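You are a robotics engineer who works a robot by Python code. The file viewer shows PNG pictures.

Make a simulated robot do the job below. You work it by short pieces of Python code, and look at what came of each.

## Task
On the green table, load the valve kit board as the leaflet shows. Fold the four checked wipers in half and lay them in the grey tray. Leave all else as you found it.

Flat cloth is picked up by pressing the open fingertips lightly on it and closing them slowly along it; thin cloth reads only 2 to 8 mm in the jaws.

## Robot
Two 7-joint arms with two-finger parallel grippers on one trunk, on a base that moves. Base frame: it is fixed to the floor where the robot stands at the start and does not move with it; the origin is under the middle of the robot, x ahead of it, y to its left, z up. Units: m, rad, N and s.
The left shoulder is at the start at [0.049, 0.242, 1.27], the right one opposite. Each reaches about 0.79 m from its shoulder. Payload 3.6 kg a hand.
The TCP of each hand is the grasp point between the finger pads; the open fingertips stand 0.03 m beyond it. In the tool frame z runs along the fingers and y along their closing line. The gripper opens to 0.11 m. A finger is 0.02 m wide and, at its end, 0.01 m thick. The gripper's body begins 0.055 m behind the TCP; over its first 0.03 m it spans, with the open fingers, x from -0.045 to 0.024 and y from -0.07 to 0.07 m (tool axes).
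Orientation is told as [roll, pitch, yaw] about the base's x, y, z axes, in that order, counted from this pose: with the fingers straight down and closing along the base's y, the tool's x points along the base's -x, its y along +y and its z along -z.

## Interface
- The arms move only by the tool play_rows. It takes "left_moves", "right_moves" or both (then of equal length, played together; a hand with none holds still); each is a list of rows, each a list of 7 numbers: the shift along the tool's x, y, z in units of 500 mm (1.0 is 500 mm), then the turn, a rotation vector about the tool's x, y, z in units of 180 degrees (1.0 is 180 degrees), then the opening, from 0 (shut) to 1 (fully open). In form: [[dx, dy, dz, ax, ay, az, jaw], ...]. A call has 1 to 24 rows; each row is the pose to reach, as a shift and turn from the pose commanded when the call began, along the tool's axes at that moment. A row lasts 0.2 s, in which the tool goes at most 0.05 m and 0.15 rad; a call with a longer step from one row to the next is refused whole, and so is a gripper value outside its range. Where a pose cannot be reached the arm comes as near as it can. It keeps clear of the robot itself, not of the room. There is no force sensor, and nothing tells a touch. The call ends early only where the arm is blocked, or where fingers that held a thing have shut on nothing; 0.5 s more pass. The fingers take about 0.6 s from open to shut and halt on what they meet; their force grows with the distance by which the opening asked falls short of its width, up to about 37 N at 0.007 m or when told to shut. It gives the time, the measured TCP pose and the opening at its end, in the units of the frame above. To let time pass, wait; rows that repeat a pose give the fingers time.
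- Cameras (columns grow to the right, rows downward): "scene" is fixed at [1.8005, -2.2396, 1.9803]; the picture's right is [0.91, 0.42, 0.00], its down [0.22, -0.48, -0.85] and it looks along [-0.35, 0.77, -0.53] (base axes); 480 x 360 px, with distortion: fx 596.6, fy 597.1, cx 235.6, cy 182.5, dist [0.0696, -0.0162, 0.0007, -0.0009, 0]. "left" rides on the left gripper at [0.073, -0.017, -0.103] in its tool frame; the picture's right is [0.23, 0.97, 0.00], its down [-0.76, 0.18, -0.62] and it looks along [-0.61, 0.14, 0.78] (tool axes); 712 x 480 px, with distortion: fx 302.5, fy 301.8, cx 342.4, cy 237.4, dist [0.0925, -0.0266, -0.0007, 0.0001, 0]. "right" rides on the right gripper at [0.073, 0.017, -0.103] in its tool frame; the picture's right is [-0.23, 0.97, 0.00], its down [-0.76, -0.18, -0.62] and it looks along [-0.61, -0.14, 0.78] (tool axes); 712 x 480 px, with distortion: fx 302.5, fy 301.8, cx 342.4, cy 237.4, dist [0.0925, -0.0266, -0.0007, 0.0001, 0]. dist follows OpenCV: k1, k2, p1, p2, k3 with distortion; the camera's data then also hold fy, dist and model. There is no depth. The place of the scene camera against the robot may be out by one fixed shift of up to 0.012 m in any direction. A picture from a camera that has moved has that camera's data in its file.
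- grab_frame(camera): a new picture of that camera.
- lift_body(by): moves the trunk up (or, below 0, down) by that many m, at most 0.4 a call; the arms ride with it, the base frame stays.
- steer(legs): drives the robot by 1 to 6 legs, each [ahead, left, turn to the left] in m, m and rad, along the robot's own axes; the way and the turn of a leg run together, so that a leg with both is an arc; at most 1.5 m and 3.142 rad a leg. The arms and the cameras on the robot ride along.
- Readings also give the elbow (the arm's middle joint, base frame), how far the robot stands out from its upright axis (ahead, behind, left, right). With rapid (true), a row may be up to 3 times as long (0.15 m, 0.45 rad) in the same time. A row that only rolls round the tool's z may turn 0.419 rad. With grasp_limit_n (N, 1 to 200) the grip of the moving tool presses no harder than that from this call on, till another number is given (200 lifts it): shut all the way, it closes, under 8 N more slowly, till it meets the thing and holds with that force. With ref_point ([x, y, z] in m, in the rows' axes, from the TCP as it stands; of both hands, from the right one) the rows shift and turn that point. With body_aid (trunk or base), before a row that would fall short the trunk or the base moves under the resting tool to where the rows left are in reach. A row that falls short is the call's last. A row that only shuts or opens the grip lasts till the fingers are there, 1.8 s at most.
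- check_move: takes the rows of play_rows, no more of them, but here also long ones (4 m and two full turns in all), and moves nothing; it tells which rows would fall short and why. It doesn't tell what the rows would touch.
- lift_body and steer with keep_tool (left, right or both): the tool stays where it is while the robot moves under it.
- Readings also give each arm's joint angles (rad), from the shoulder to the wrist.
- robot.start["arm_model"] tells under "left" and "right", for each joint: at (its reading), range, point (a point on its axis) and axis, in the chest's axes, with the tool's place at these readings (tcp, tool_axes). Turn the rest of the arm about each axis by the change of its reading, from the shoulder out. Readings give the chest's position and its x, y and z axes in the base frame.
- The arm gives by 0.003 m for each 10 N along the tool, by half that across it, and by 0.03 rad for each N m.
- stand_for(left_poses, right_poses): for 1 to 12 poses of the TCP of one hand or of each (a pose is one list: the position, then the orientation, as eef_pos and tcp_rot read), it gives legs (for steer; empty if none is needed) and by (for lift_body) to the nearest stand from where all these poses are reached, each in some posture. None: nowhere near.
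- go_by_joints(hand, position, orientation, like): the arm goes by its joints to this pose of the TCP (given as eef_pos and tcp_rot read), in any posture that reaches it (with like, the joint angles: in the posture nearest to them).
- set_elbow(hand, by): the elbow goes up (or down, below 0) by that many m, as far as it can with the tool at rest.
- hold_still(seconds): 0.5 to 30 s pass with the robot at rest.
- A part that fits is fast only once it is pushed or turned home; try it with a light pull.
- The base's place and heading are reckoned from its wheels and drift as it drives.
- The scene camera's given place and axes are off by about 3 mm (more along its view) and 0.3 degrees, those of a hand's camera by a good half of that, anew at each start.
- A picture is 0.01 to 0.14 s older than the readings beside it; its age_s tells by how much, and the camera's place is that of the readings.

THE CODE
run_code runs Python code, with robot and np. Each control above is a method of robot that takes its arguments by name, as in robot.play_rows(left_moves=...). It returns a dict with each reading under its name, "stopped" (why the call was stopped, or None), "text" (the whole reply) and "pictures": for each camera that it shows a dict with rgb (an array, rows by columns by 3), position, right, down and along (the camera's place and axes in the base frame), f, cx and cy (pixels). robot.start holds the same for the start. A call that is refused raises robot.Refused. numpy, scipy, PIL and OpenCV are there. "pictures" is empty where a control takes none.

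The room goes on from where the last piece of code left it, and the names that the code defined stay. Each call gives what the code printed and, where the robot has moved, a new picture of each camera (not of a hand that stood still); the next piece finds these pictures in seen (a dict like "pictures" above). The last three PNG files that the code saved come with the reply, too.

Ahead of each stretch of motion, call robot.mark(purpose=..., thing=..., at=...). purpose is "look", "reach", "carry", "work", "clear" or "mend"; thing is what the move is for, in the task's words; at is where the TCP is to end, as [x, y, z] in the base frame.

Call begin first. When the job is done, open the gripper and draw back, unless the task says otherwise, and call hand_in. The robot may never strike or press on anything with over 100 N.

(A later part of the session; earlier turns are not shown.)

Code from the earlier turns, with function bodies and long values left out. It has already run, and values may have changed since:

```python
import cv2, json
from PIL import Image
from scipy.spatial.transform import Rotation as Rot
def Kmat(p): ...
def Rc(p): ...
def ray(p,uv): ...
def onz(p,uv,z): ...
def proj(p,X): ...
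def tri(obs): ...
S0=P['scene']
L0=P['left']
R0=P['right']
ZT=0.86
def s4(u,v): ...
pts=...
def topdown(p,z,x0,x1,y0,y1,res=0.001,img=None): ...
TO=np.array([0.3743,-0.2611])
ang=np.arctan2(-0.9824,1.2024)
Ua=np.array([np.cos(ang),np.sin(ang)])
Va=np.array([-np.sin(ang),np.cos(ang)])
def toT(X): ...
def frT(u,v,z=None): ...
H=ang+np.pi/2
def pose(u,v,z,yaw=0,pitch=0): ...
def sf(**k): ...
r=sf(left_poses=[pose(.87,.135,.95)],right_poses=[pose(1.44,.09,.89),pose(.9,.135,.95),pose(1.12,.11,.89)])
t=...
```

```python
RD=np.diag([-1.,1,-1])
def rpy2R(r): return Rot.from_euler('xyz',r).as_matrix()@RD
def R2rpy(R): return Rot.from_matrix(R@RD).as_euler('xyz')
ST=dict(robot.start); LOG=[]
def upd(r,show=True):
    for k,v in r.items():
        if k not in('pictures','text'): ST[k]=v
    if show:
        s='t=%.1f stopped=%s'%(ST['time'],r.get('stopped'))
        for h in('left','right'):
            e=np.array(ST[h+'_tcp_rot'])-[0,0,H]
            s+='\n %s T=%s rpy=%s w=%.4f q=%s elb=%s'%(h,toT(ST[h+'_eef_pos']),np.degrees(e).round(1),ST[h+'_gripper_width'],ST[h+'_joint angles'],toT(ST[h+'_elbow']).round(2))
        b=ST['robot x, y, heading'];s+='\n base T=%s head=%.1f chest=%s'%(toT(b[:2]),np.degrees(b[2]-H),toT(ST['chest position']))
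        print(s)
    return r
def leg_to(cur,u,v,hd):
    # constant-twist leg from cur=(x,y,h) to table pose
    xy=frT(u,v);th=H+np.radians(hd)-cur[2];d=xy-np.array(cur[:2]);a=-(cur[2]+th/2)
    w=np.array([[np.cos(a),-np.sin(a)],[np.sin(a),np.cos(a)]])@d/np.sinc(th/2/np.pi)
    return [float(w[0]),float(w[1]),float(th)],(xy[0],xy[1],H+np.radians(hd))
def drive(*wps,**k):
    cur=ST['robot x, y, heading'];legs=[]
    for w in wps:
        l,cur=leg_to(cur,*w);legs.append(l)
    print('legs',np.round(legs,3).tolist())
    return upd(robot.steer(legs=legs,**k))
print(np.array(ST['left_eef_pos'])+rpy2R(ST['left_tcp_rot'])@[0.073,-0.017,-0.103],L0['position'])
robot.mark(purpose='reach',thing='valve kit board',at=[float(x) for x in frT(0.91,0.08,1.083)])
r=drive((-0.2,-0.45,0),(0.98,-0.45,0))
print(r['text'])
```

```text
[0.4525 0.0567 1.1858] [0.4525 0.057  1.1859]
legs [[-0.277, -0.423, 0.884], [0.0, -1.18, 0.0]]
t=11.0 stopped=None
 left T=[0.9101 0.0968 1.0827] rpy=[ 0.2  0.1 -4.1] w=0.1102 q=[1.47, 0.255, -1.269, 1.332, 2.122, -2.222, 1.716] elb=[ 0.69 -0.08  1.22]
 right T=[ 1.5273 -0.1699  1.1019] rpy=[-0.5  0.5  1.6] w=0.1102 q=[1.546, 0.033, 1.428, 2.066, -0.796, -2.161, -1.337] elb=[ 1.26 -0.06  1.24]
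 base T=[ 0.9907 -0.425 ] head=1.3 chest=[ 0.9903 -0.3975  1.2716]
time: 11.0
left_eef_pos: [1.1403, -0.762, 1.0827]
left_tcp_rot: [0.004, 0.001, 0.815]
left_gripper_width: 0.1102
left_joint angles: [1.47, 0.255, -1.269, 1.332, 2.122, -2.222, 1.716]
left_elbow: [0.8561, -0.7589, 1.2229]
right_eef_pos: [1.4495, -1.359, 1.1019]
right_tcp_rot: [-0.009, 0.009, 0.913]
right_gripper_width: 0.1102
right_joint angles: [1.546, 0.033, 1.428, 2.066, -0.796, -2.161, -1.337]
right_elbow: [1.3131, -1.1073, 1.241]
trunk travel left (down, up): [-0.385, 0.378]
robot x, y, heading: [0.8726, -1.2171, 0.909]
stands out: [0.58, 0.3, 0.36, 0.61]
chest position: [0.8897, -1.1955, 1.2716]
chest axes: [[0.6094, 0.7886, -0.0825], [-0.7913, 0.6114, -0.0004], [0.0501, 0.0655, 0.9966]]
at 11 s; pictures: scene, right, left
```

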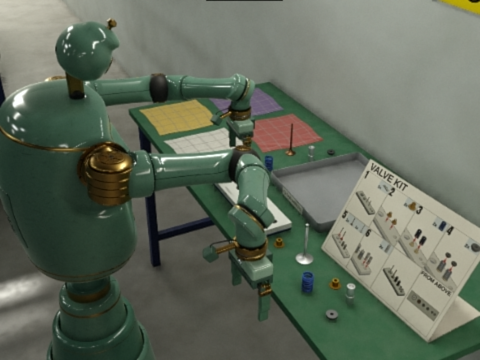

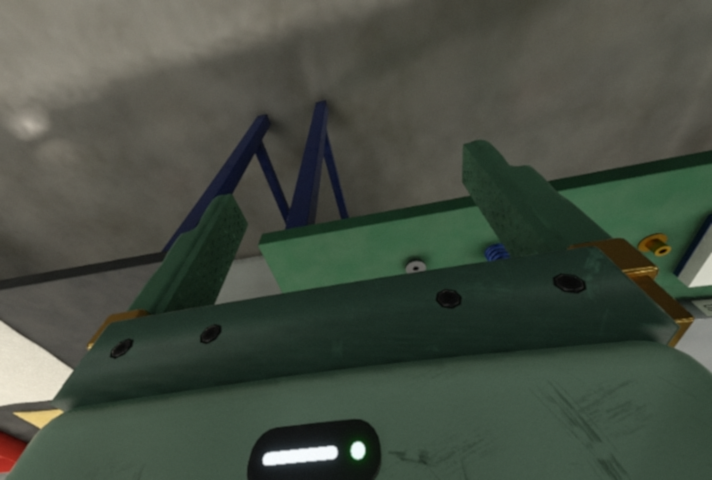

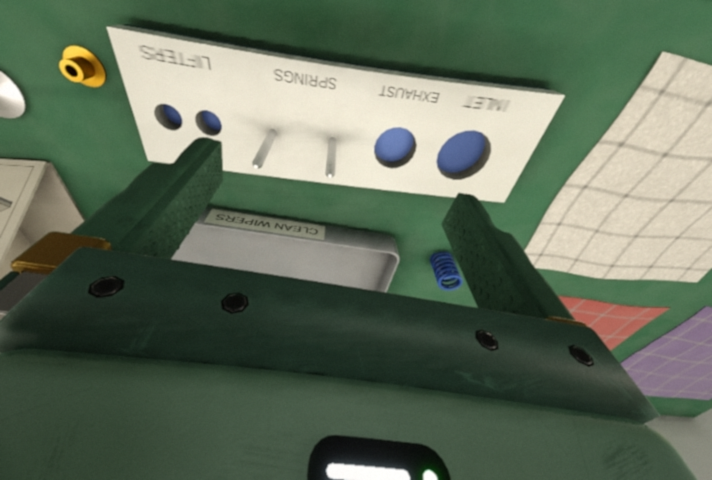

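```python
A1=dict(seen)
def crop(p,x0,y0,x1,y1,s,name,grid=True,marks=(),gain=1.0):
    im=p['rgb'][y0:y1,x0:x1]
    if gain!=1: im=np.clip(255*(im/255.)**(1/gain),0,255).astype('u1')
    im=cv2.resize(im,None,fx=s,fy=s,interpolation=cv2.INTER_CUBIC).copy()
    if grid:
        st=10 if (x1-x0)<=220 else 20 if (x1-x0)<=420 else 50
        for x in range((x0//st+1)*st,x1,st):
            c=int((x-x0+.5)*s);cv2.line(im,(c,0),(c,8),(255,255,0),1);cv2.putText(im,str(x),(c-12,20),0,.4,(255,255,0),1)
        for y in range((y0//st+1)*st,y1,st):
            c=int((y-y0+.5)*s);cv2.line(im,(0,c),(8,c),(255,255,0),1);cv2.putText(im,str(y),(10,c+4),0,.4,(255,255,0),1)
    for m in marks:
        m=np.array(m).reshape(-1,2)
        for q in m:
            c=(int(round((q[0]-x0+.5)*s)),int(round((q[1]-y0+.5)*s)))
            if len(m)==1: cv2.drawMarker(im,c,(255,0,0),cv2.MARKER_CROSS,12,1)
            else: cv2.circle(im,c,1,(255,0,0),-1)
    if name: Image.fromarray(im).save(name)
    return im
crop(A1['left'],40,10,580,300,3,'a.png')
crop(A1['right'],380,190,712,330,4,'b.png')
X,e=tri([(A1['left'],(71,70.5)),(A1['right'],(663,249))]);print(toT(X),e)
for n,uv in dict(b1=(107,26.5),b2=(565,96),b3=(504,202),b4=(149,161),inl=(464,154),exh=(395,148),l1=(209,123),l2=(168,117),p1=(333,140),p2=(274,133)).items(): print(n,toT(onz(A1['left'],uv,0.885)))
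print('edge',toT(onz(A1['right'],(262,235),.86)),toT(onz(A1['right'],(700,152),.86)))
```

```text
[1.1471 0.121  0.8697] [0.0014, 0.0014]
b1 [1.0982 0.0797 0.885 ]
b2 [0.7114 0.0693 0.885 ]
b3 [0.7088 0.1807 0.885 ]
b4 [1.0946 0.1915 0.885 ]
inl [0.7766 0.1324 0.885 ]
exh [0.8482 0.1363 0.885 ]
l1 [1.0309 0.1414 0.885 ]
l2 [1.0671 0.1425 0.885 ]
p1 [0.9119 0.1377 0.885 ]
p2 [0.9702 0.1403 0.885 ]
edge [ 1.6821 -0.0033  0.86  ] [ 1.1561 -0.0182  0.86  ]
at 11 s; pictures: a.png, b.png
```

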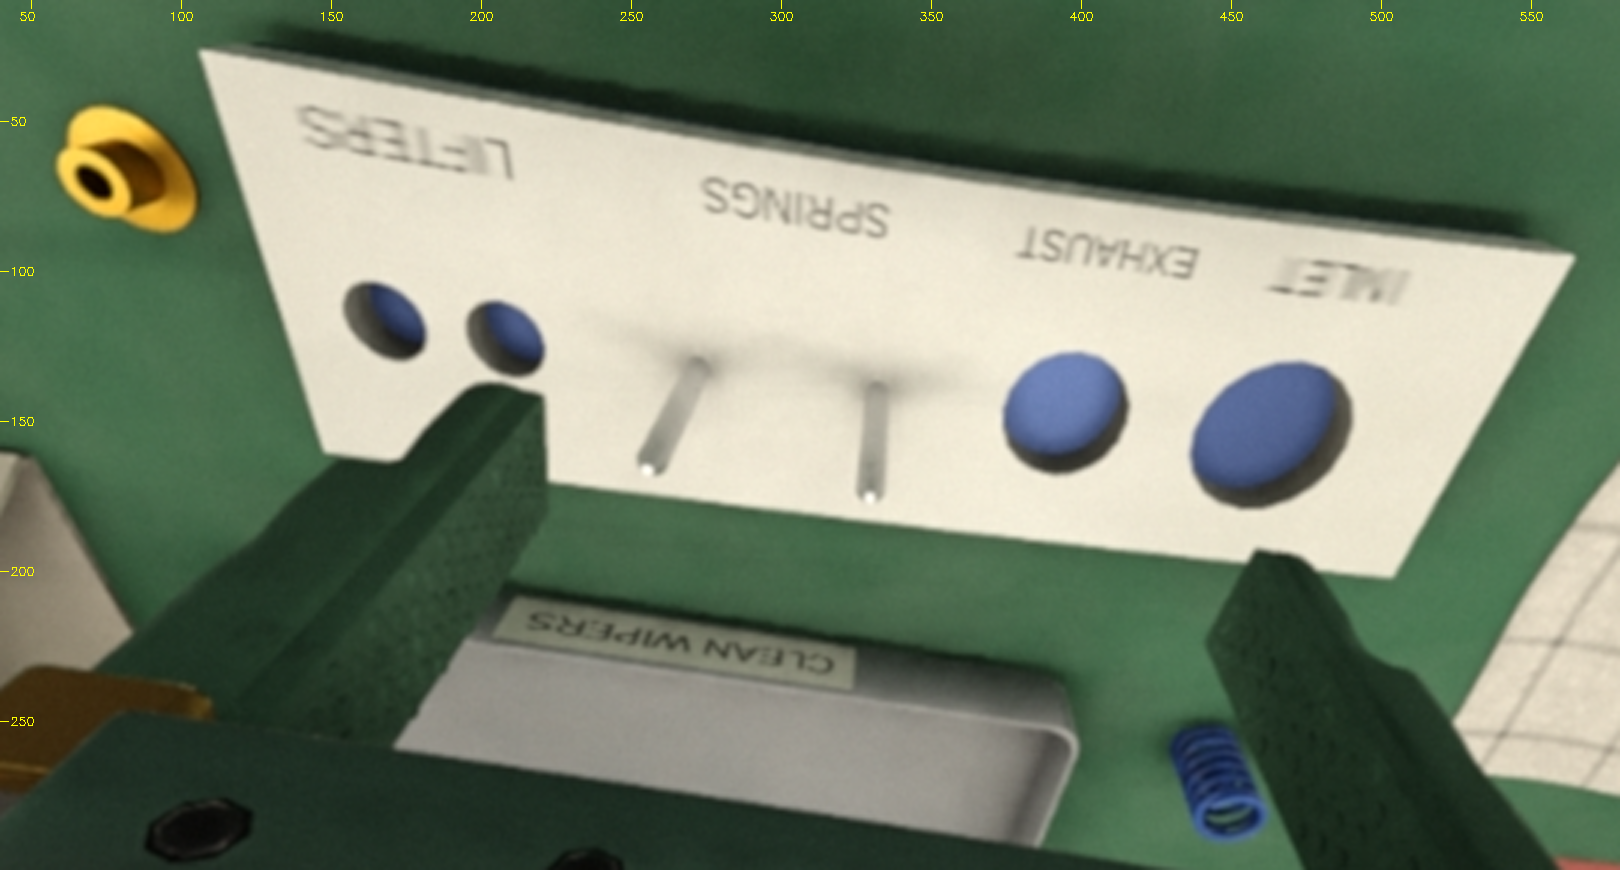

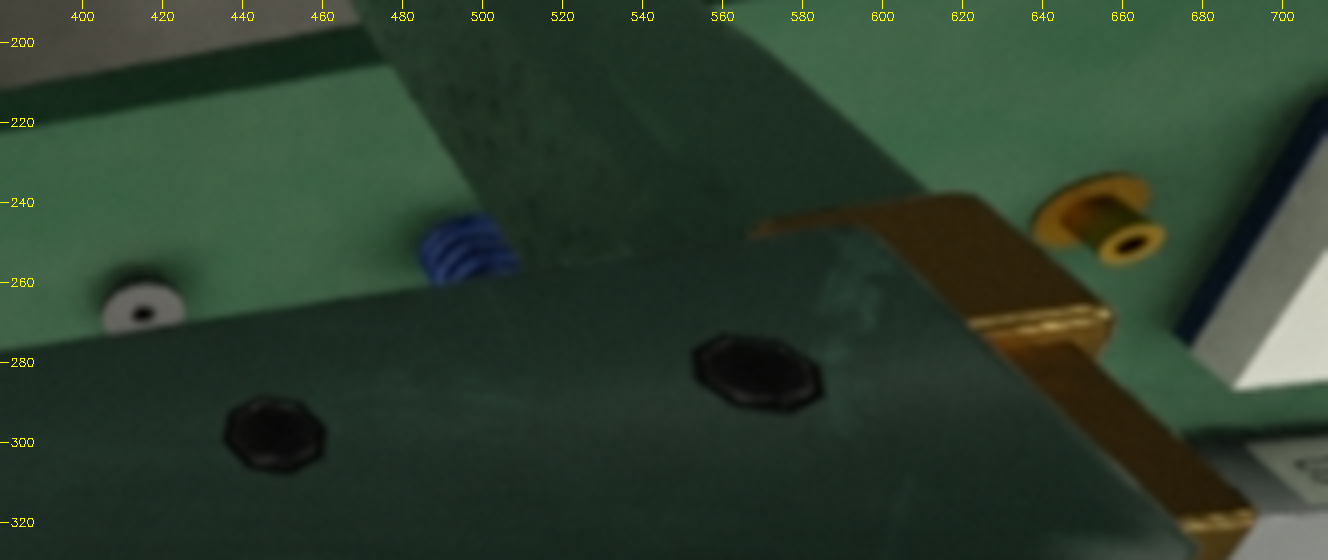

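```python
robot.mark(purpose='reach',thing='valve kit board',at=[float(x) for x in frT(0.905,0.30,1.083)])
r=upd(robot.steer(legs=[[0.205,0,0]]))
```

```text
t=14.0 stopped=None
 left T=[0.904  0.3046 1.0822] rpy=[ 0.2  0.2 -3.9] w=0.1102 q=[1.47, 0.255, -1.269, 1.33, 2.122, -2.222, 1.716] elb=[0.68 0.13 1.22]
 right T=[1.5221 0.0394 1.1011] rpy=[-0.5  0.6  1.7] w=0.1102 q=[1.546, 0.033, 1.428, 2.066, -0.796, -2.161, -1.337] elb=[1.26 0.15 1.24]
 base T=[ 0.9883 -0.224 ] head=1.7 chest=[ 0.9857 -0.1898  1.2716]
at 14 s; pictures: scene, right, left
```

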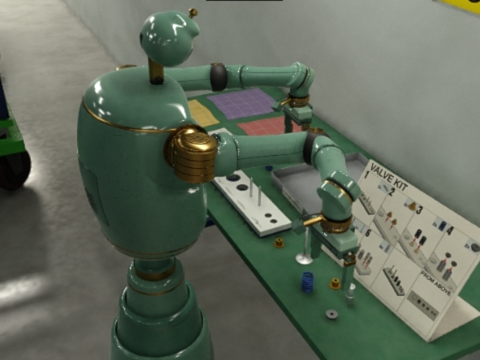

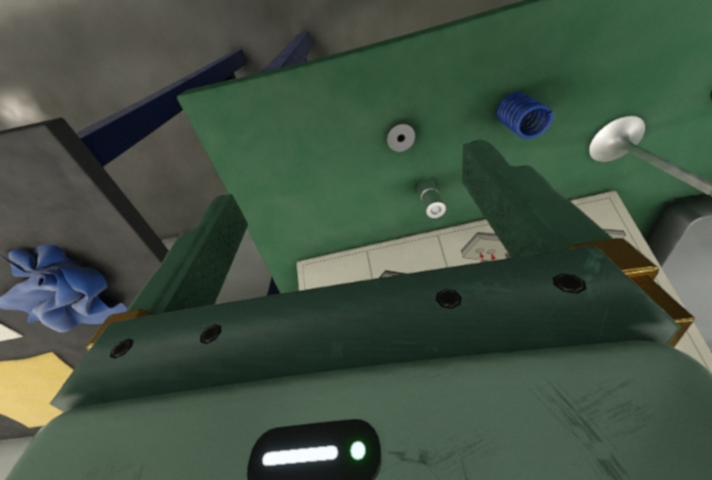

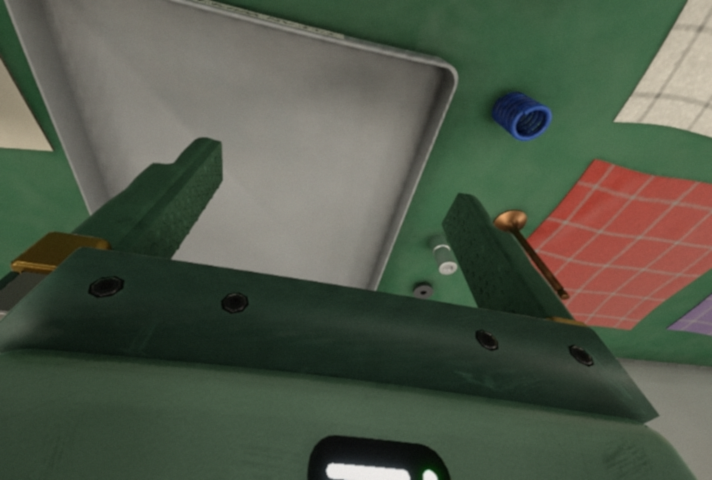

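```python
A2=dict(seen)
ZT=0.851
# table frame aligned with the table as the odometry now has it
e1=onz(A2['right'],(179,97),ZT);e2=onz(A2['right'],(528,3),ZT);print(toT(e1),toT(e2),np.degrees(np.arctan2(*(toT(e1)-toT(e2))[[1,0]])))
from scipy.spatial.transform import Slerp
from scipy.interpolate import PchipInterpolator
def TR(yaw=0,tilt=0,roll=0):
    return Rot.from_euler('xyz',[np.radians(roll),-np.radians(tilt),H+np.radians(yaw)]).as_matrix()@RD
def cur(h): return np.array(ST[h+'_eef_pos'],float),rpy2R(ST[h+'_tcp_rot'])
JAW={'left':1.0,'right':1.0}
def path(h,wps,v=0.04,w=0.125,n=None,ease=True,start=None):
    """wps: list of (pos(base), R or None, jaw width m or None[, speed m/row]); returns absolute samples"""
    p0,R0_=cur(h) if start is None else start
    ps=[p0];Rs=[R0_];js=[JAW[h]];ts=[0.]
    for wp in wps:
        p=ps[-1] if wp[0] is None else np.array(wp[0],float);R=Rs[-1] if wp[1] is None else wp[1]
        j=js[-1] if wp[2] is None else wp[2]/0.11
        vv=wp[3] if len(wp)>3 else v
        a=np.linalg.norm(Rot.from_matrix(Rs[-1].T@R).as_rotvec())
        ts.append(ts[-1]+max(np.linalg.norm(p-ps[-1])/vv,a/w,abs(j-js[-1])/0.33,0.3));ps.append(p);Rs.append(R);js.append(j)
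    ts=np.array(ts);ps=np.array(ps);T=ts[-1]
    # smooth in table axes so that vertical pieces stay vertical
    B=np.array([[Ua[0],Ua[1],0],[Va[0],Va[1],0],[0,0,1]])
    f=PchipInterpolator(ts,ps@B.T) if len(ts)>2 else (lambda t:(ps[0]+np.outer(t/T,ps[1]-ps[0]))@B.T)
    sl=Slerp(ts,Rot.from_matrix(np.array(Rs)))
    N=int(np.ceil(T+(1 if ease and T>2 else 0))) if n is None else n
    while True:
        k=np.arange(1,N+1)
        if ease and N>=4:
            ww=np.ones(N);ww[0]=.55;ww[-1]=.45;t=np.cumsum(ww)/ww.sum()*T
        else: t=k/N*T
        t=np.clip(t,0,T)
        Pp=f(t)@B;RR=sl(t).as_matrix();J=np.interp(t,ts,js)
        st=np.linalg.norm(np.diff(np.vstack([p0,Pp]),axis=0),axis=1).max()
        al=[R0_]+list(RR);sa=max(np.linalg.norm(Rot.from_matrix(al[i].T@al[i+1]).as_rotvec()) for i in range(N))
        if st<0.0495 and sa<0.148: break
        N+=1
    return [(Pp[i],RR[i],float(np.clip(J[i],0,1))) for i in range(N)]
def torows(S,p0,R0_):
    return [[float(x) for x in np.r_[R0_.T@(p-p0)/0.5,Rot.from_matrix(R0_.T@R).as_rotvec()/np.pi,j]] for p,R,j in S]
def plan(left=None,right=None,**k):
    W={h:w for h,w in(('left',left),('right',right)) if w}
    S={h:path(h,w,**k) for h,w in W.items()}
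    if len(S)==2:
        for _ in range(3):
            N=max(len(s) for s in S.values());k2=dict(k);k2['n']=N
            S={h:path(h,w,**k2) for h,w in W.items()}
    return S
def chk(left=None,right=None,**k):
    S=plan(left,right,**k);N=len(next(iter(S.values())))
    idx=np.unique(np.linspace(0,N-1,min(N,24)).round().astype(int))
    r=robot.check_move(**{h+'_moves':torows([s[i] for i in idx],*cur(h)) for h,s in S.items()})
    print(N,'rows:',r['text']);return r
def playS(S,show=True,**kw):
    N=len(next(iter(S.values())));base={h:cur(h) for h in S}
    nch=int(np.ceil(N/24));sz=int(np.ceil(N/nch))
    for i in range(0,N,sz):
        r=robot.play_rows(**{h+'_moves':torows(s[i:i+sz],*base[h]) for h,s in S.items()},**kw)
        for h,s in S.items():
            l=s[min(i+sz,N)-1];base[h]=(l[0],l[1]);JAW[h]=l[2]
        upd(r,show and (i+sz>=N or bool(r['stopped'])))
        if r['stopped']: print('STOPPED',r['text']);break
    return r
def go(left=None,right=None,kw={},show=True,**k):
    return playS(plan(left,right,**k),show,**kw)
def mark(purpose,thing,at): robot.mark(purpose=purpose,thing=thing,at=[round(float(x),4) for x in at])
r=chk(right=[(frT(1.43,0.12,1.14),TR(0,40),None)])
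r=chk(right=[(frT(1.43,0.12,1.14),TR(0,40),None),(frT(1.147,0.11,1.05),TR(0,0),None),(frT(1.147,0.12,0.89),TR(0,0),None)])
```

```text
[1.6979 0.0186 0.851 ] [1.3504 0.0103 0.851 ] 1.3691900298747313
7 rows: every row is in reach
20 rows: right hand would fall short: row 9, 10, 11, 12, 13, 14, 15, 16, 17, 18, 19, 20 (row 9: joint 2, 4 at its end (1 is at the shoulder); short by 0.032 m and 0.052 rad; another posture of the arm reaches the last pose; with body_aid the robot looks for a place from which the rows are in reach)
at 14 s; pictures: scene
```

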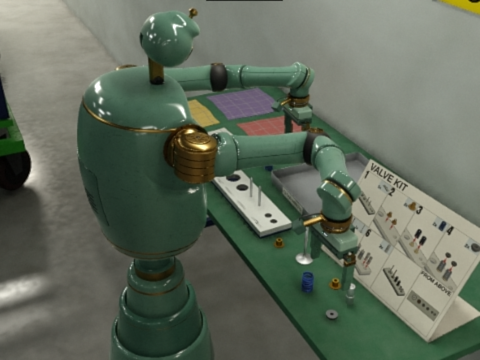

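```python
from scipy.optimize import least_squares
AM=robot.start['arm_model']
def chestT():
    return np.array(ST['chest position'],float),np.array(ST['chest axes'],float).T
def fk(h,q,ch=None):
    m=AM[h];R=np.eye(3);t=np.zeros(3);pts=[]
    for i in range(7):
        a=np.array(m['axis'][i]);a=a/np.linalg.norm(a);c=np.array(m['point'][i]);pts.append(R@c+t)
        Ri=Rot.from_rotvec(a*(q[i]-m['at'][i])).as_matrix()
        t=R@(c-Ri@c)+t;R=R@Ri
    cp,cR=chestT() if ch is None else ch
    return cR@(R@np.array(m['tcp'])+t)+cp, cR@R@np.array(m['tool_axes']).T, np.array(pts)@cR.T+cp
def ik(h,p,R,q0,wq=0.002,ch=None):
    lo,hi=np.array(AM[h]['range']).T
    def f(q):
        pp,RR,_=fk(h,q,ch);return np.r_[pp-p,0.2*Rot.from_matrix(RR@R.T).as_rotvec(),wq*(q-q0)]
    s=least_squares(f,np.clip(q0,lo+.021,hi-.021),bounds=(lo+.02,hi-.02))
    return s.x,np.linalg.norm(s.fun[:6])
for h in('left','right'):
    p,R,pts=fk(h,ST[h+'_joint angles']);print(p-cur(h)[0],np.degrees(Rot.from_matrix(R@cur(h)[1].T).magnitude()),toT(pts[1]))
qs=np.array([0.9,0.9,-1.27,1.9,2.1,-2.0,1.2])
for wp in [(1.43,0.10,1.15,0,40),(1.43,0.05,1.15,0,40),(1.147,0.11,1.05,0,0),(1.147,.12,.89,0,0),(0.97,.14,.98,0,0),(0.78,.135,1.0,0,0),(1.46,.11,.89,0,0)]:
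    for sg in(1,-1):
        q0=qs.copy()
        if sg<0:q0[4:]=[0.5,2.0,0]
        q,e=ik('right',frT(*wp[:3]),TR(*wp[3:]),q0);print(wp,q.round(2),round(e,4),toT(fk('right',q)[2][3]).round(2))
```

```text
[-0.0007 -0.0003  0.0006] 0.09214672186415196 [ 0.7433 -0.1778  1.2702]
[-0.0008 -0.0009  0.0005] 0.0636333629442648 [ 1.2266 -0.1633  1.2702]
(1.43, 0.1, 1.15, 0, 40) [ 1.61  2.15 -1.43  2.49  1.69 -1.14  0.77] 0.0001 [ 1.51 -0.3   1.28]
(1.43, 0.1, 1.15, 0, 40) [ 0.49  2.49 -0.94  2.49  1.16 -0.15  1.  ] 0.0002 [ 1.44 -0.23  1.49]
(1.43, 0.05, 1.15, 0, 40) [ 1.78  2.32 -1.5   2.49  1.92 -1.26  0.55] 0.0169 [ 1.48 -0.35  1.25]
(1.43, 0.05, 1.15, 0, 40) [ 0.82  2.52 -1.17  2.49  2.05 -0.34  0.05] 0.0169 [ 1.44 -0.31  1.45]
(1.147, 0.11, 1.05, 0, 0) [ 1.38  0.83 -1.39  2.35  2.12 -2.07  2.22] 0.0 [1.43 0.07 1.21]
(1.147, 0.11, 1.05, 0, 0) [ 2.41  0.45 -2.55  2.35  2.   -0.86  1.72] 0.0001 [1.34 0.07 1.45]
(1.147, 0.12, 0.89, 0, 0) [ 0.81  0.76 -1.27  2.1   1.54 -1.94  1.9 ] 0.0 [1.42 0.01 1.09]
(1.147, 0.12, 0.89, 0, 0) [ 1.85  0.42 -2.55  2.1   1.43 -0.84  1.99] 0.0001 [1.33 0.13 1.3 ]
(0.97, 0.14, 0.98, 0, 0) [ 1.26  0.22 -1.49  1.84  1.89 -2.05  2.3 ] 0.0 [1.26 0.13 1.15]
(0.97, 0.14, 0.98, 0, 0) [ 2.2  -0.22 -2.47  1.84  2.32 -0.64  1.66] 0.0001 [1.13 0.1  1.41]
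(0.78, 0.135, 1.0, 0, 0) [ 1.4  -0.38 -1.57  1.15  1.91 -1.87  2.15] 0.0058 [1.08 0.1  1.2 ]
(0.78, 0.135, 1.0, 0, 0) [ 1.42 -0.38 -1.59  1.15  1.92 -1.85  2.15] 0.0058 [1.08 0.1  1.2 ]
(1.46, 0.11, 0.89, 0, 0) [ 0.79  1.51 -1.31  1.86  1.65 -1.18  0.76] 0.0001 [ 1.54 -0.12  1.24]
(1.46, 0.11, 0.89, 0, 0) [-0.89  2.24 -0.2   1.86  1.95 -0.33  0.49] 0.0002 [1.47 0.02 1.35]
at 14 s; pictures: none, as the robot has not moved
```

```python
qc=np.array(ST['right_joint angles'])
def simj(h,qa,qb,n=11):
    for s in np.linspace(0,1,n):
        p,R,pts=fk(h,qa+(qb-qa)*s);print('%.1f'%s,toT(p).round(2),'z axis',np.array([R[:2,2]@Ua,R[:2,2]@Va,R[2,2]]).round(2),'elb',toT(pts[3]).round(2),'wr',toT(pts[5]).round(2))
for wp in [(1.43,0.16,1.16,0,30),(1.15,0.10,1.10,0,0)]:
  for q0 in ([1.5,1.6,-1.4,2.3,1.8,-1.5,1.2],[1.5,1.6,-1.4,2.3,-0.5,1.5,-1.2],[1.0,1.0,-0.9,2.3,-0.5,1.5,-1.2],[1.5,1.6,-1.4,2.3,-2.5,1.5,1.2]):
    q,e=ik('right',frT(*wp[:3]),TR(*wp[3:]),np.array(q0));print(wp,q.round(2),round(e,4),toT(fk('right',q)[2][3]).round(2))
q,e=ik('right',frT(1.43,.16,1.16),TR(0,30),np.array([1.5,1.6,-1.4,2.3,1.8,-1.5,1.2]))
simj('right',qc,q)
```

```text
(1.43, 0.16, 1.16, 0, 30) [ 1.6   1.81 -1.32  2.26  1.89 -1.49  0.94] 0.0 [ 1.54 -0.2   1.28]
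(1.43, 0.16, 1.16, 0, 30) [ 1.13  1.87 -0.95  2.26 -2.    1.3  -2.98] 0.0001 [ 1.53 -0.21  1.32]
(1.43, 0.16, 1.16, 0, 30) [ 0.78  1.98 -0.71  2.26 -1.86  1.09 -2.91] 0.0 [ 1.52 -0.21  1.37]
(1.43, 0.16, 1.16, 0, 30) [ 2.73  1.88 -2.25  2.26 -2.42  1.9   2.98] 0.0002 [ 1.53 -0.17  1.2 ]
(1.15, 0.1, 1.1, 0, 0) [ 1.88  0.85 -1.73  2.39  2.23 -1.77  2.1 ] 0.0001 [1.44 0.07 1.32]
(1.15, 0.1, 1.1, 0, 0) [ 2.05  0.82 -1.91  2.39 -1.9   1.61 -2.09] 0.0 [1.43 0.06 1.35]
(1.15, 0.1, 1.1, 0, 0) [ 1.83  0.86 -1.68  2.39 -2.04  1.81 -2.16] 0.0 [1.44 0.07 1.31]
(1.15, 0.1, 1.1, 0, 0) [ 0.99  0.78 -0.7   2.27 -2.84  2.84  2.98] 0.0664 [1.43 0.04 1.14]
0.0 [1.52 0.04 1.1 ] z axis [ 0.01 -0.01 -1.  ] elb [1.26 0.15 1.24] wr [1.52 0.04 1.29]
0.1 [1.62 0.02 1.21] z axis [ 0.48  0.17 -0.86] elb [1.31 0.14 1.25] wr [ 1.53 -0.01  1.38]
0.2 [ 1.66 -0.    1.35] z axis [ 0.84  0.23 -0.49] elb [1.36 0.12 1.26] wr [ 1.5  -0.05  1.45]
0.3 [ 1.65 -0.02  1.5 ] z axis [ 0.97  0.24 -0.03] elb [1.4  0.1  1.27] wr [ 1.46 -0.07  1.5 ]
0.4 [ 1.58 -0.    1.61] z axis [0.87 0.32 0.37] elb [1.44 0.07 1.28] wr [ 1.41 -0.06  1.54]
0.5 [1.5  0.05 1.65] z axis [0.65 0.5  0.57] elb [1.47 0.03 1.28] wr [ 1.37 -0.04  1.55]
0.6 [1.43 0.13 1.63] z axis [0.44 0.74 0.51] elb [ 1.5  -0.01  1.29] wr [ 1.35 -0.01  1.53]
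0.7 [1.4  0.21 1.55] z axis [0.3  0.93 0.23] elb [ 1.52 -0.05  1.29] wr [1.34 0.03 1.5 ]
0.8 [1.4  0.24 1.42] z axis [ 0.24  0.95 -0.19] elb [ 1.53 -0.1   1.29] wr [1.36 0.06 1.45]
0.9 [1.42 0.23 1.28] z axis [ 0.17  0.79 -0.59] elb [ 1.54 -0.15  1.28] wr [1.39 0.08 1.39]
1.0 [1.43 0.16 1.16] z axis [ 0.    0.5  -0.87] elb [ 1.54 -0.2   1.28] wr [1.43 0.07 1.32]
at 14 s; pictures: none, as the robot has not moved
```

```python
tp=frT(1.43,0.135,1.17);tR=TR(0,33)
q,e=ik('right',tp,tR,np.array([1.5,1.6,-1.4,2.3,1.8,-1.5,1.2]));print(q,e)
mark('look','leaflet',tp)
try:
    r=upd(robot.go_by_joints(hand='right',position=[float(x) for x in tp],orientation=[float(x) for x in R2rpy(tR)],like=[float(x) for x in q]))
    print(r['text'])
except robot.Refused as ex: print('refused',ex)
```

```text
[ 1.6421  1.9207 -1.3283  2.3432  1.8877 -1.4445  0.9075] 1.8011236462794286e-05
t=20.3 stopped=None
 left T=[0.9042 0.303  1.0834] rpy=[ 0.2  0.1 -3.9] w=0.1102 q=[1.466, 0.255, -1.262, 1.332, 2.121, -2.227, 1.719] elb=[0.68 0.12 1.22]
 right T=[1.4299 0.1346 1.1699] rpy=[  0.  -33.1   0.1] w=0.1102 q=[1.527, 1.932, -1.244, 2.344, 1.876, -1.386, 0.892] elb=[ 1.53 -0.24  1.29]
 base T=[ 0.9883 -0.2243] head=1.7 chest=[ 0.9857 -0.1916  1.2719]
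time: 20.3
left_eef_pos: [1.2662, -0.5985, 1.0834]
left_tcp_rot: [0.004, 0.001, 0.817]
left_gripper_width: 0.1102
left_joint angles: [1.466, 0.255, -1.262, 1.332, 2.121, -2.227, 1.719]
left_elbow: [0.9819, -0.5969, 1.2221]
right_eef_pos: [1.5668, -1.0616, 1.1699]
right_tcp_rot: [0.0, -0.578, 0.887]
right_gripper_width: 0.1102
right_joint angles: [1.527, 1.932, -1.244, 2.344, 1.876, -1.386, 0.892]
right_elbow: [1.409, -1.4139, 1.2899]
trunk travel left (down, up): [-0.385, 0.378]
robot x, y, heading: [0.9977, -1.0601, 0.915]
stands out: [0.58, 0.33, 0.36, 0.61]
chest position: [1.0164, -1.0331, 1.2719]
chest axes: [[0.6073, 0.7903, -0.0821], [-0.7929, 0.6093, 0.0002], [0.0501, 0.065, 0.9966]]
at 20 s; pictures: scene, right
```

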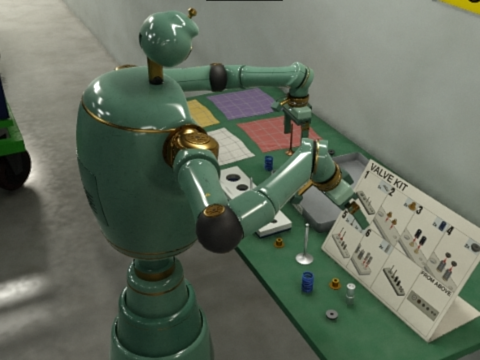

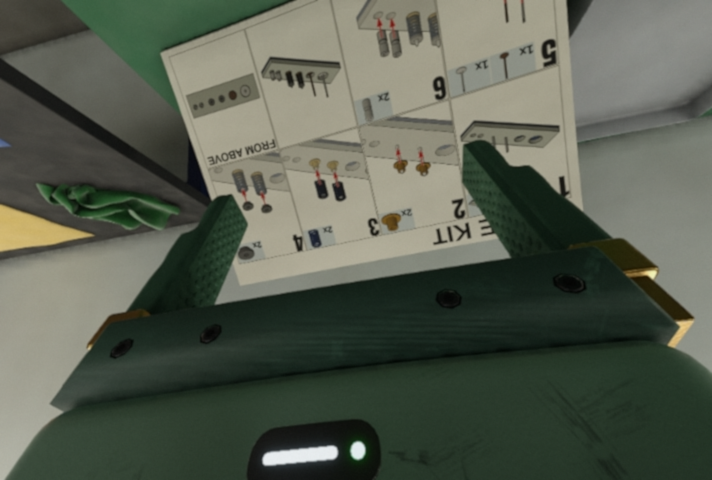

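```python
A3=dict(seen)
im=A3['right']['rgb']
Image.fromarray(im[0:290,150:600]).rotate(180).resize((450*4,290*4),Image.BICUBIC).save('a.png')
Image.fromarray(im[130:275,200:450]).rotate(180).resize((250*7,145*7),Image.BICUBIC).save('b.png')
Image.fromarray(im[0:130,250:560]).rotate(180).resize((310*6,130*6),Image.BICUBIC).save('c.png')
```

```text
at 20 s; pictures: a.png, b.png, c.png
```

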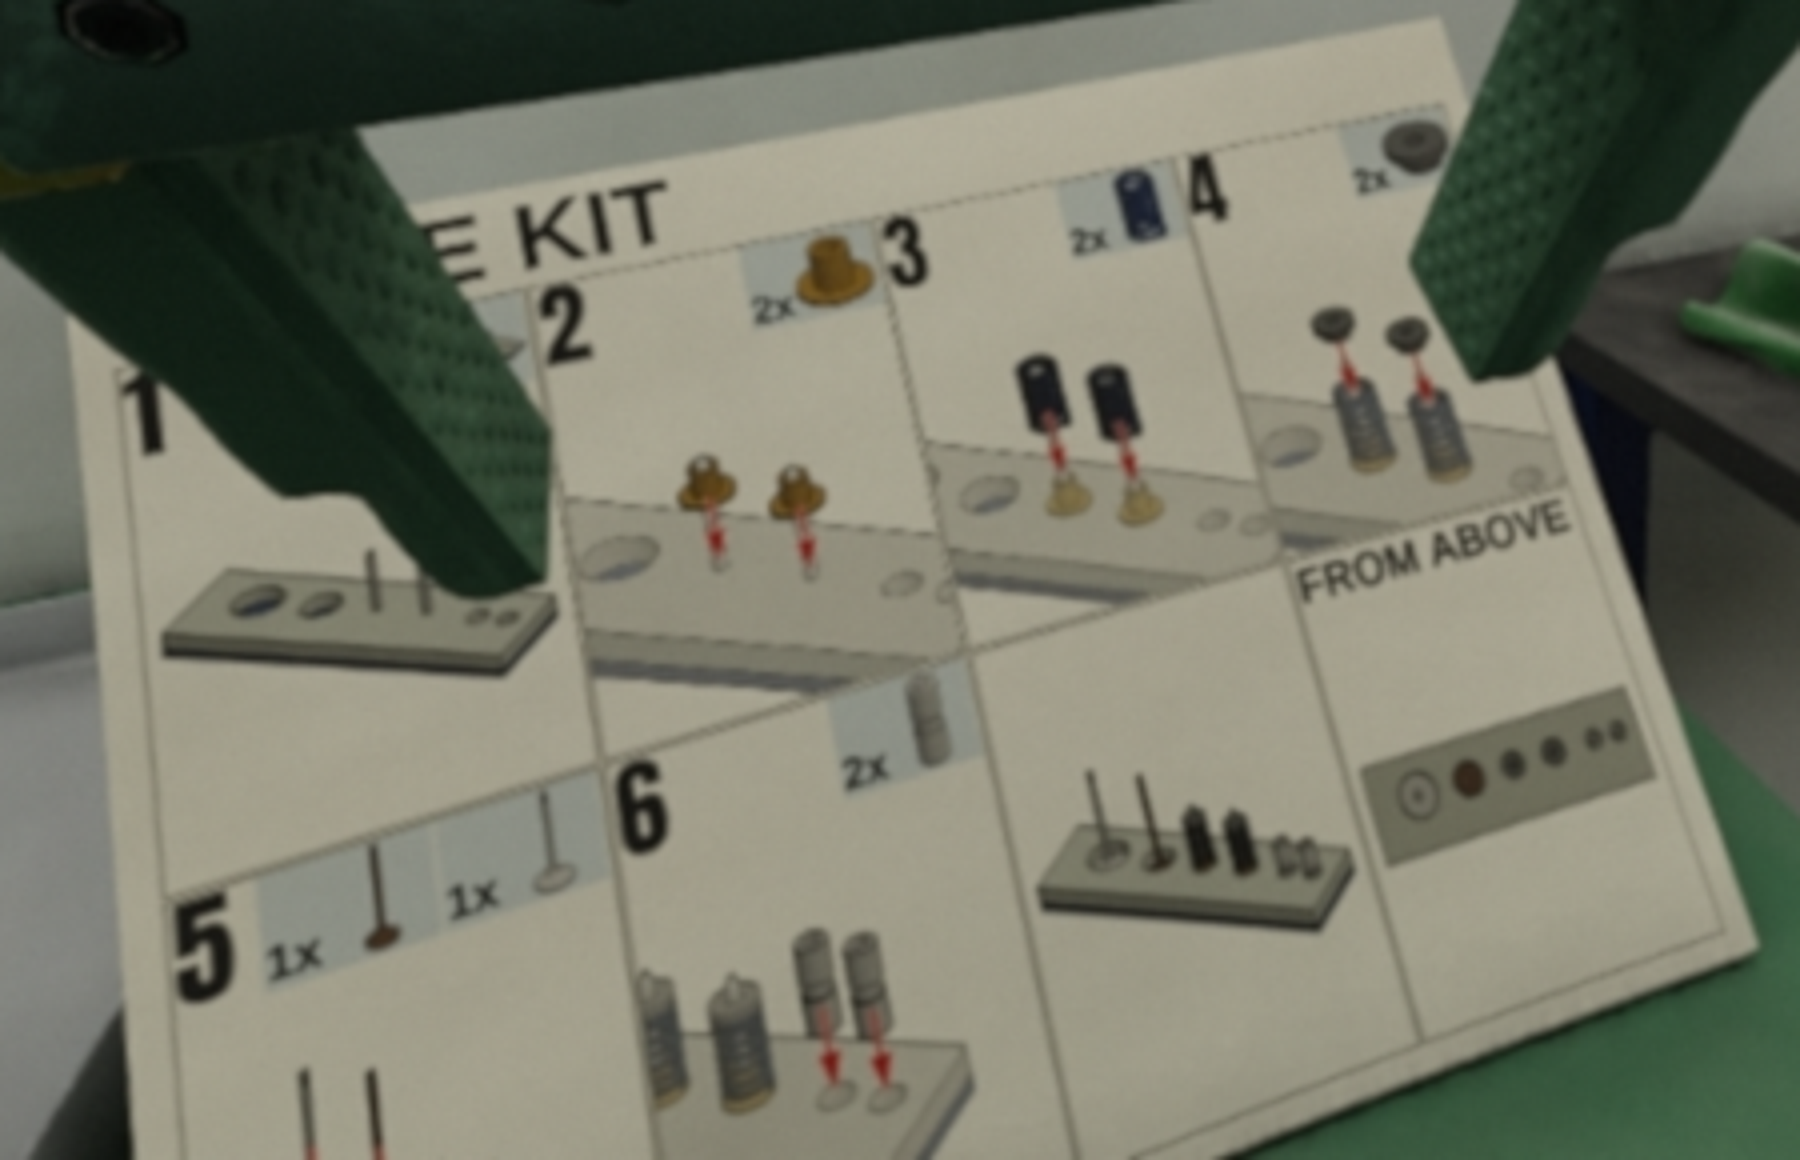

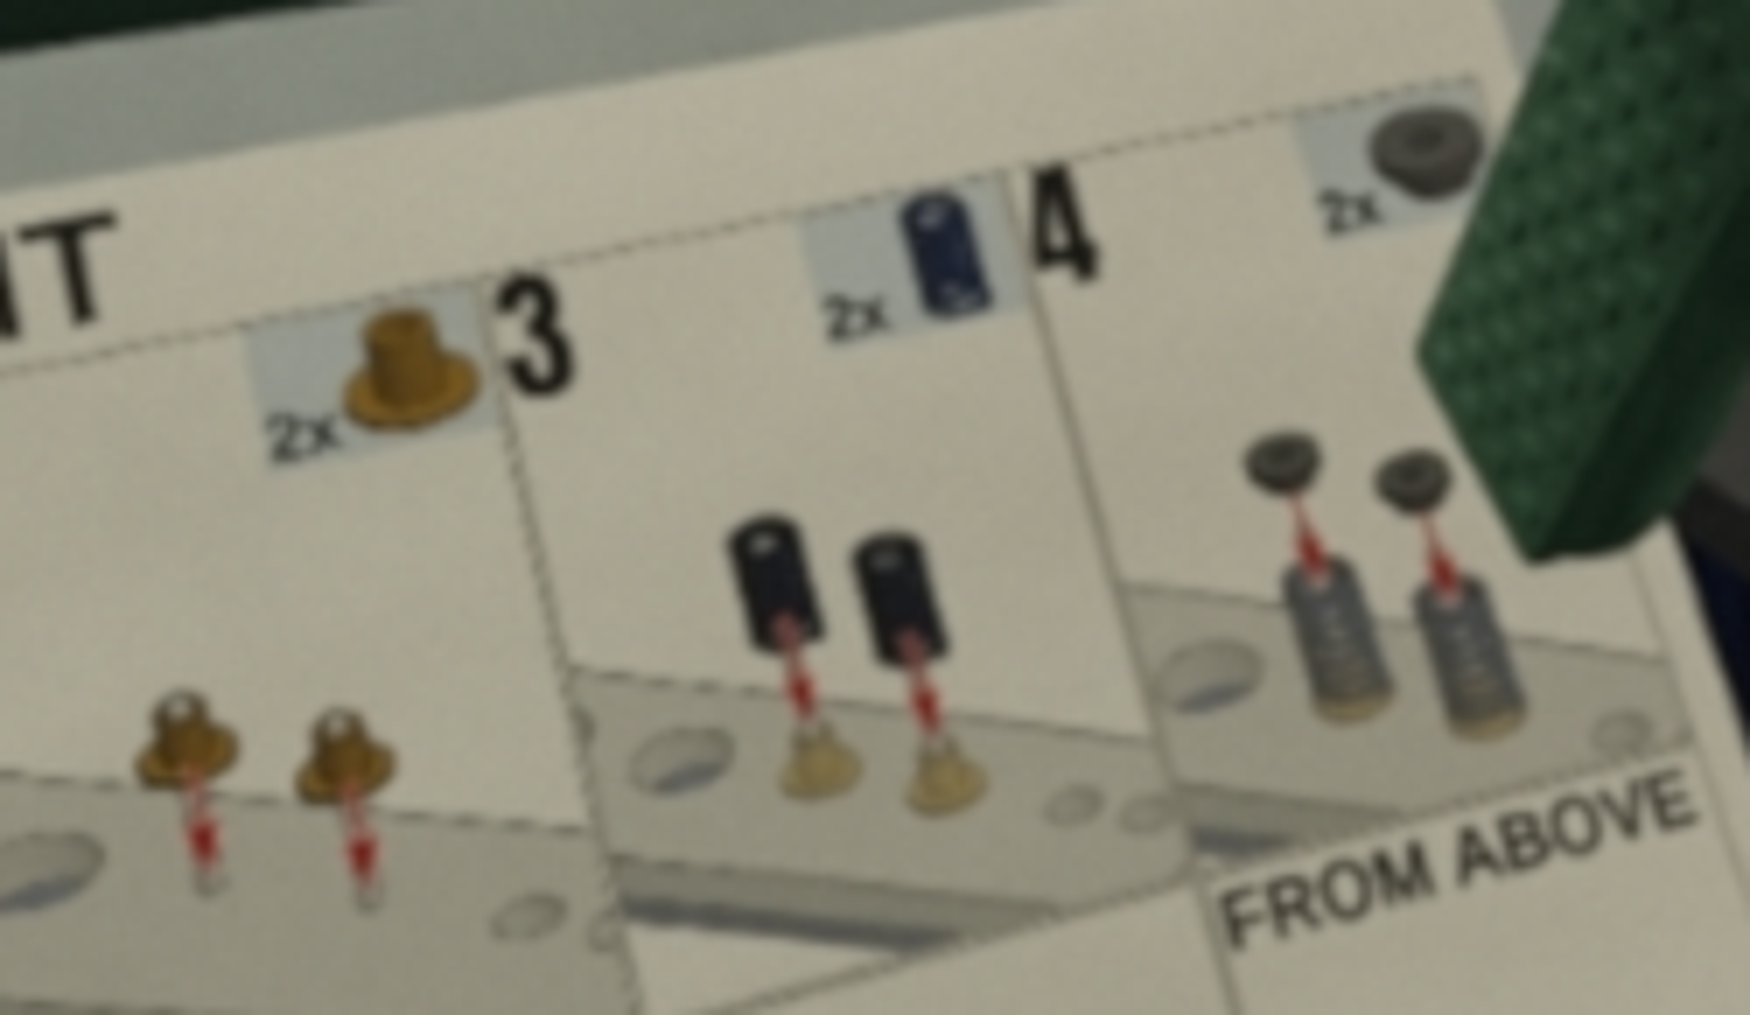

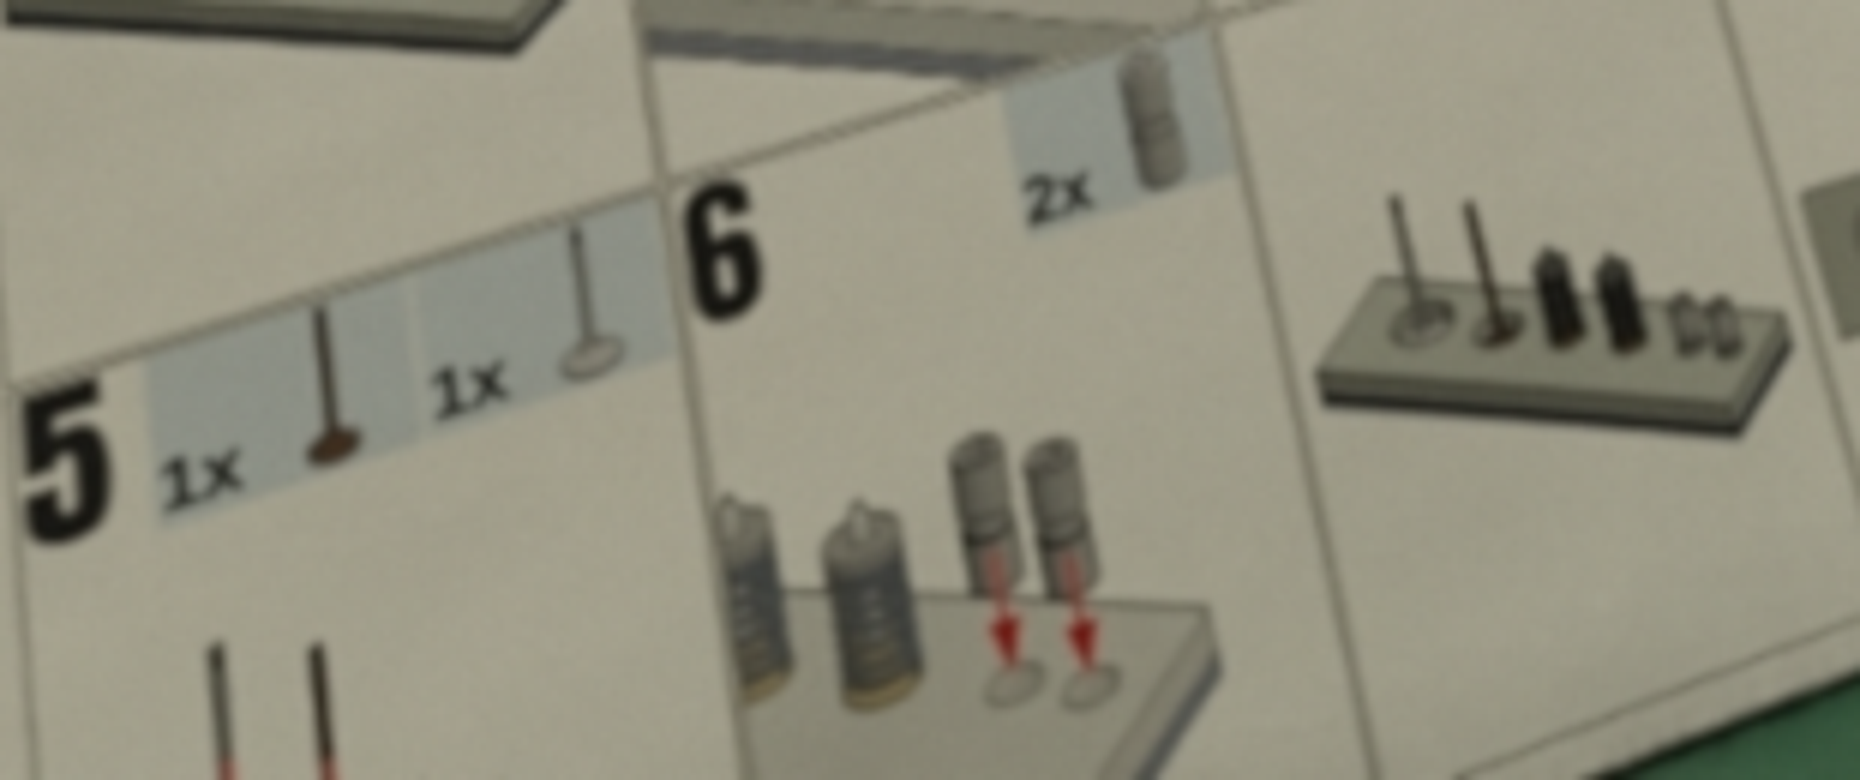

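```python
piv=frT(0.99,0.002);ang+=np.radians(1.5);H=ang+np.pi/2
Ua=np.array([np.cos(ang),np.sin(ang)]);Va=np.array([-np.sin(ang),np.cos(ang)]);TO=piv-0.99*Ua
print('seatA',toT(onz(A1['left'],(71,70.5),0.87)))
print('valveSt',toT(onz(A2['right'],(617,139),0.854)))
print('retB',toT(onz(A2['right'],(401,138),0.861)),'springB',toT(onz(A2['right'],(536,122),0.9)),'lifterB',toT(onz(A2['right'],(436,210),0.90)))
tp=frT(1.143,0.115,1.01)
W=[(frT(1.25,0.11,1.10),TR(0,10),0.07),(tp,TR(0,0),0.045)]
r=chk(right=W)
mark('reach','spring seat',tp)
r=go(right=W)
```

```text
seatA [1.1509 0.116  0.87  ]
valveSt [1.2401 0.1493 0.854 ]
retB [1.4715 0.088  0.861 ] springB [1.3503 0.0876 0.9   ] lifterB [1.444  0.1678 0.9   ]
10 rows: every row is in reach
t=22.7 stopped=None
 left T=[0.9122 0.3035 1.0833] rpy=[ 0.2  0.1 -5.4] w=0.1102 q=[1.466, 0.255, -1.262, 1.332, 2.122, -2.229, 1.719] elb=[0.69 0.13 1.22]
 right T=[1.1429 0.1151 1.0097] rpy=[-0.1  0.2 -0.3] w=0.0450 q=[1.3, 0.799, -1.445, 2.271, 1.963, -1.997, 2.117] elb=[1.43 0.05 1.19]
 base T=[ 0.9824 -0.2262] head=0.2 chest=[ 0.9807 -0.193   1.2714]
at 23 s; pictures: scene, right
```

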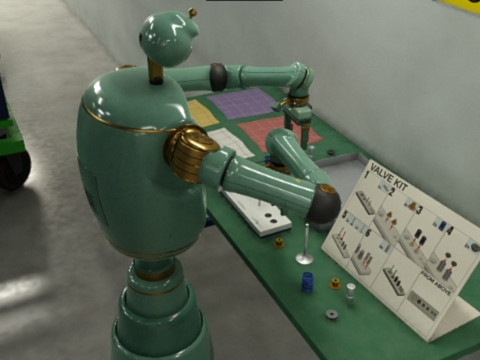

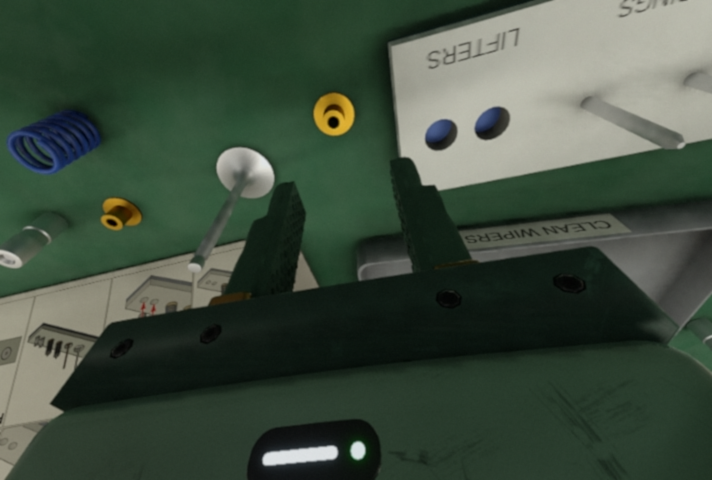

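```python
from scipy.ndimage import map_coordinates, gaussian_filter
A4=dict(seen)
def circ(c,r,a,B=None):
    a=np.radians(a);e1,e2=(np.r_[Ua,0],np.r_[Va,0]) if B is None else B
    return np.array(c)+r*(np.outer(np.cos(a),e1)+np.outer(np.sin(a),e2))
def edges(p,uv,nrm,k=3,sign=0,wt=None):
    img=p.setdefault('_f',gaussian_filter(p['rgb'].astype(float),(0.5,0.5,0)))
    s=np.arange(-k-1,k+1.01,.25);out=[];st=[]
    for q,n in zip(uv,nrm):
        xy=q+np.outer(s,n)
        pr=np.stack([map_coordinates(img[...,c],[xy[:,1],xy[:,0]],order=1,mode='nearest') for c in range(3)],1)
        d=pr[4:]-pr[:-4];ss=s[2:-2]
        if wt is not None: g=d@np.array(wt,float); g=np.abs(g) if sign==0 else np.clip(sign*g,0,None)
        elif sign: g=np.clip(sign*d.sum(1),0,None)/1.7
        else: g=np.linalg.norm(d,axis=1)
        i=int(np.argmax(g));w=np.clip(g-0.6*g[i],0,None)*(np.abs(ss-ss[i])<=1.5)
        out.append(q+n*((w@ss)/w.sum() if w.sum()>0 else 0));st.append(g[i] if 0<i<len(g)-1 else 0)
    return np.array(out),np.array(st)
def circ_edges(p,c,r,arcs=((0,360),),k=3,sign=0,wt=None,step=6,mn=6,B=None):
    a=np.concatenate([np.arange(x,y,step) for x,y in arcs])
    uv=proj(p,circ(c,r,a,B));t=proj(p,circ(c,r,a+1,B))-uv;n=np.c_[t[:,1],-t[:,0]];n/=np.linalg.norm(n,axis=1)[:,None]
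    n*=np.sign(((uv-proj(p,c))*n).sum(1))[:,None]
    e,s=edges(p,uv,n,k,sign,wt);return e[s>mn]
def fitc(ps,c,r,fixz=True,fixr=False,ks=(4,2.5,2),**kw):
    """horizontal circle from one or more pictures; c in base frame. sign=-1: darker outside"""
    if isinstance(ps,dict): ps=[ps]
    x=np.r_[c,r].astype(float);free=[0,1]+([] if fixz else [2])+([] if fixr else [3])
    for k in ks:
        E=[circ_edges(p,x[:3],x[3],k=k,**kw) for p in ps];D=[ray(p,e) for p,e in zip(ps,E)]
        def f(y):
            xx=x.copy();xx[free]=y;res=[]
            for p,d in zip(ps,D):
                o=np.array(p['position']);X=o+d*((xx[2]-o[2])/d[:,2])[:,None]
                res.append((np.linalg.norm(X[:,:2]-xx[:2],axis=1)-xx[3])*p['f']/np.linalg.norm(xx[:3]-o))
            return np.concatenate(res)
        s=least_squares(f,x[free],loss='cauchy',f_scale=0.3,x_scale=1e-3);x[free]=s.x
    return x[:3],x[3],float(np.median(np.abs(s.fun))),E
def rep(n,o): print(n,toT(o[0]),'d=%.1f'%(2000*o[1]),'res %.2f'%o[2],[len(e) for e in o[3]])
p=A4['right']
F={}
F['fl']=fitc(p,onz(p,(334,114),.854),.016,wt=(1,0,0),sign=-1)
F['hole']=fitc(p,onz(p,(334,122),.872),.0045,wt=(1,0,0),sign=1,ks=(2,1.5))
F['l2']=fitc(p,onz(p,(441,134),.877),.011,sign=1)
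F['l1']=fitc(p,onz(p,(492,123),.877),.011,sign=1)
F['vs']=fitc(p,onz(p,(246,173),.853),.023,sign=-1)
F['flB']=fitc(p,onz(p,(122,213),.854),.016,wt=(1,0,0),sign=-1)
for k,o in F.items(): rep(k,o)
pl=A1['left']
for n,uv,rr in (('l2',(168,117),.011),('l1',(209,123),.011),('exh',(395,148),.02),('inl',(464,154),.025)): rep('L'+n,fitc(pl,onz(pl,uv,.877),rr,sign=1))
crop(p,200,70,520,220,5,'a.png',marks=[o[3][0] for o in F.values()])
crop(p,560,50,712,170,8,'b.png')
```

```text
fl [1.1506 0.116  0.854 ] d=33.1 res 0.05 [60]
hole [1.1507 0.116  0.872 ] d=8.6 res 0.04 [60]
l2 [1.0716 0.1437 0.877 ] d=24.0 res 0.04 [60]
l1 [1.035  0.1445 0.877 ] d=24.0 res 0.06 [60]
vs [1.244  0.1489 0.853 ] d=51.7 res 0.07 [57]
flB [1.3788 0.1609 0.854 ] d=32.7 res 0.07 [55]
Ll2 [1.0747 0.1414 0.877 ] d=23.7 res 0.05 [60]
Ll1 [1.0382 0.1413 0.877 ] d=23.7 res 0.04 [60]
Lexh [0.8503 0.1412 0.877 ] d=43.3 res 0.06 [60]
Linl [0.7767 0.1412 0.877 ] d=53.8 res 0.07 [60]
at 23 s; pictures: a.png, b.png
```

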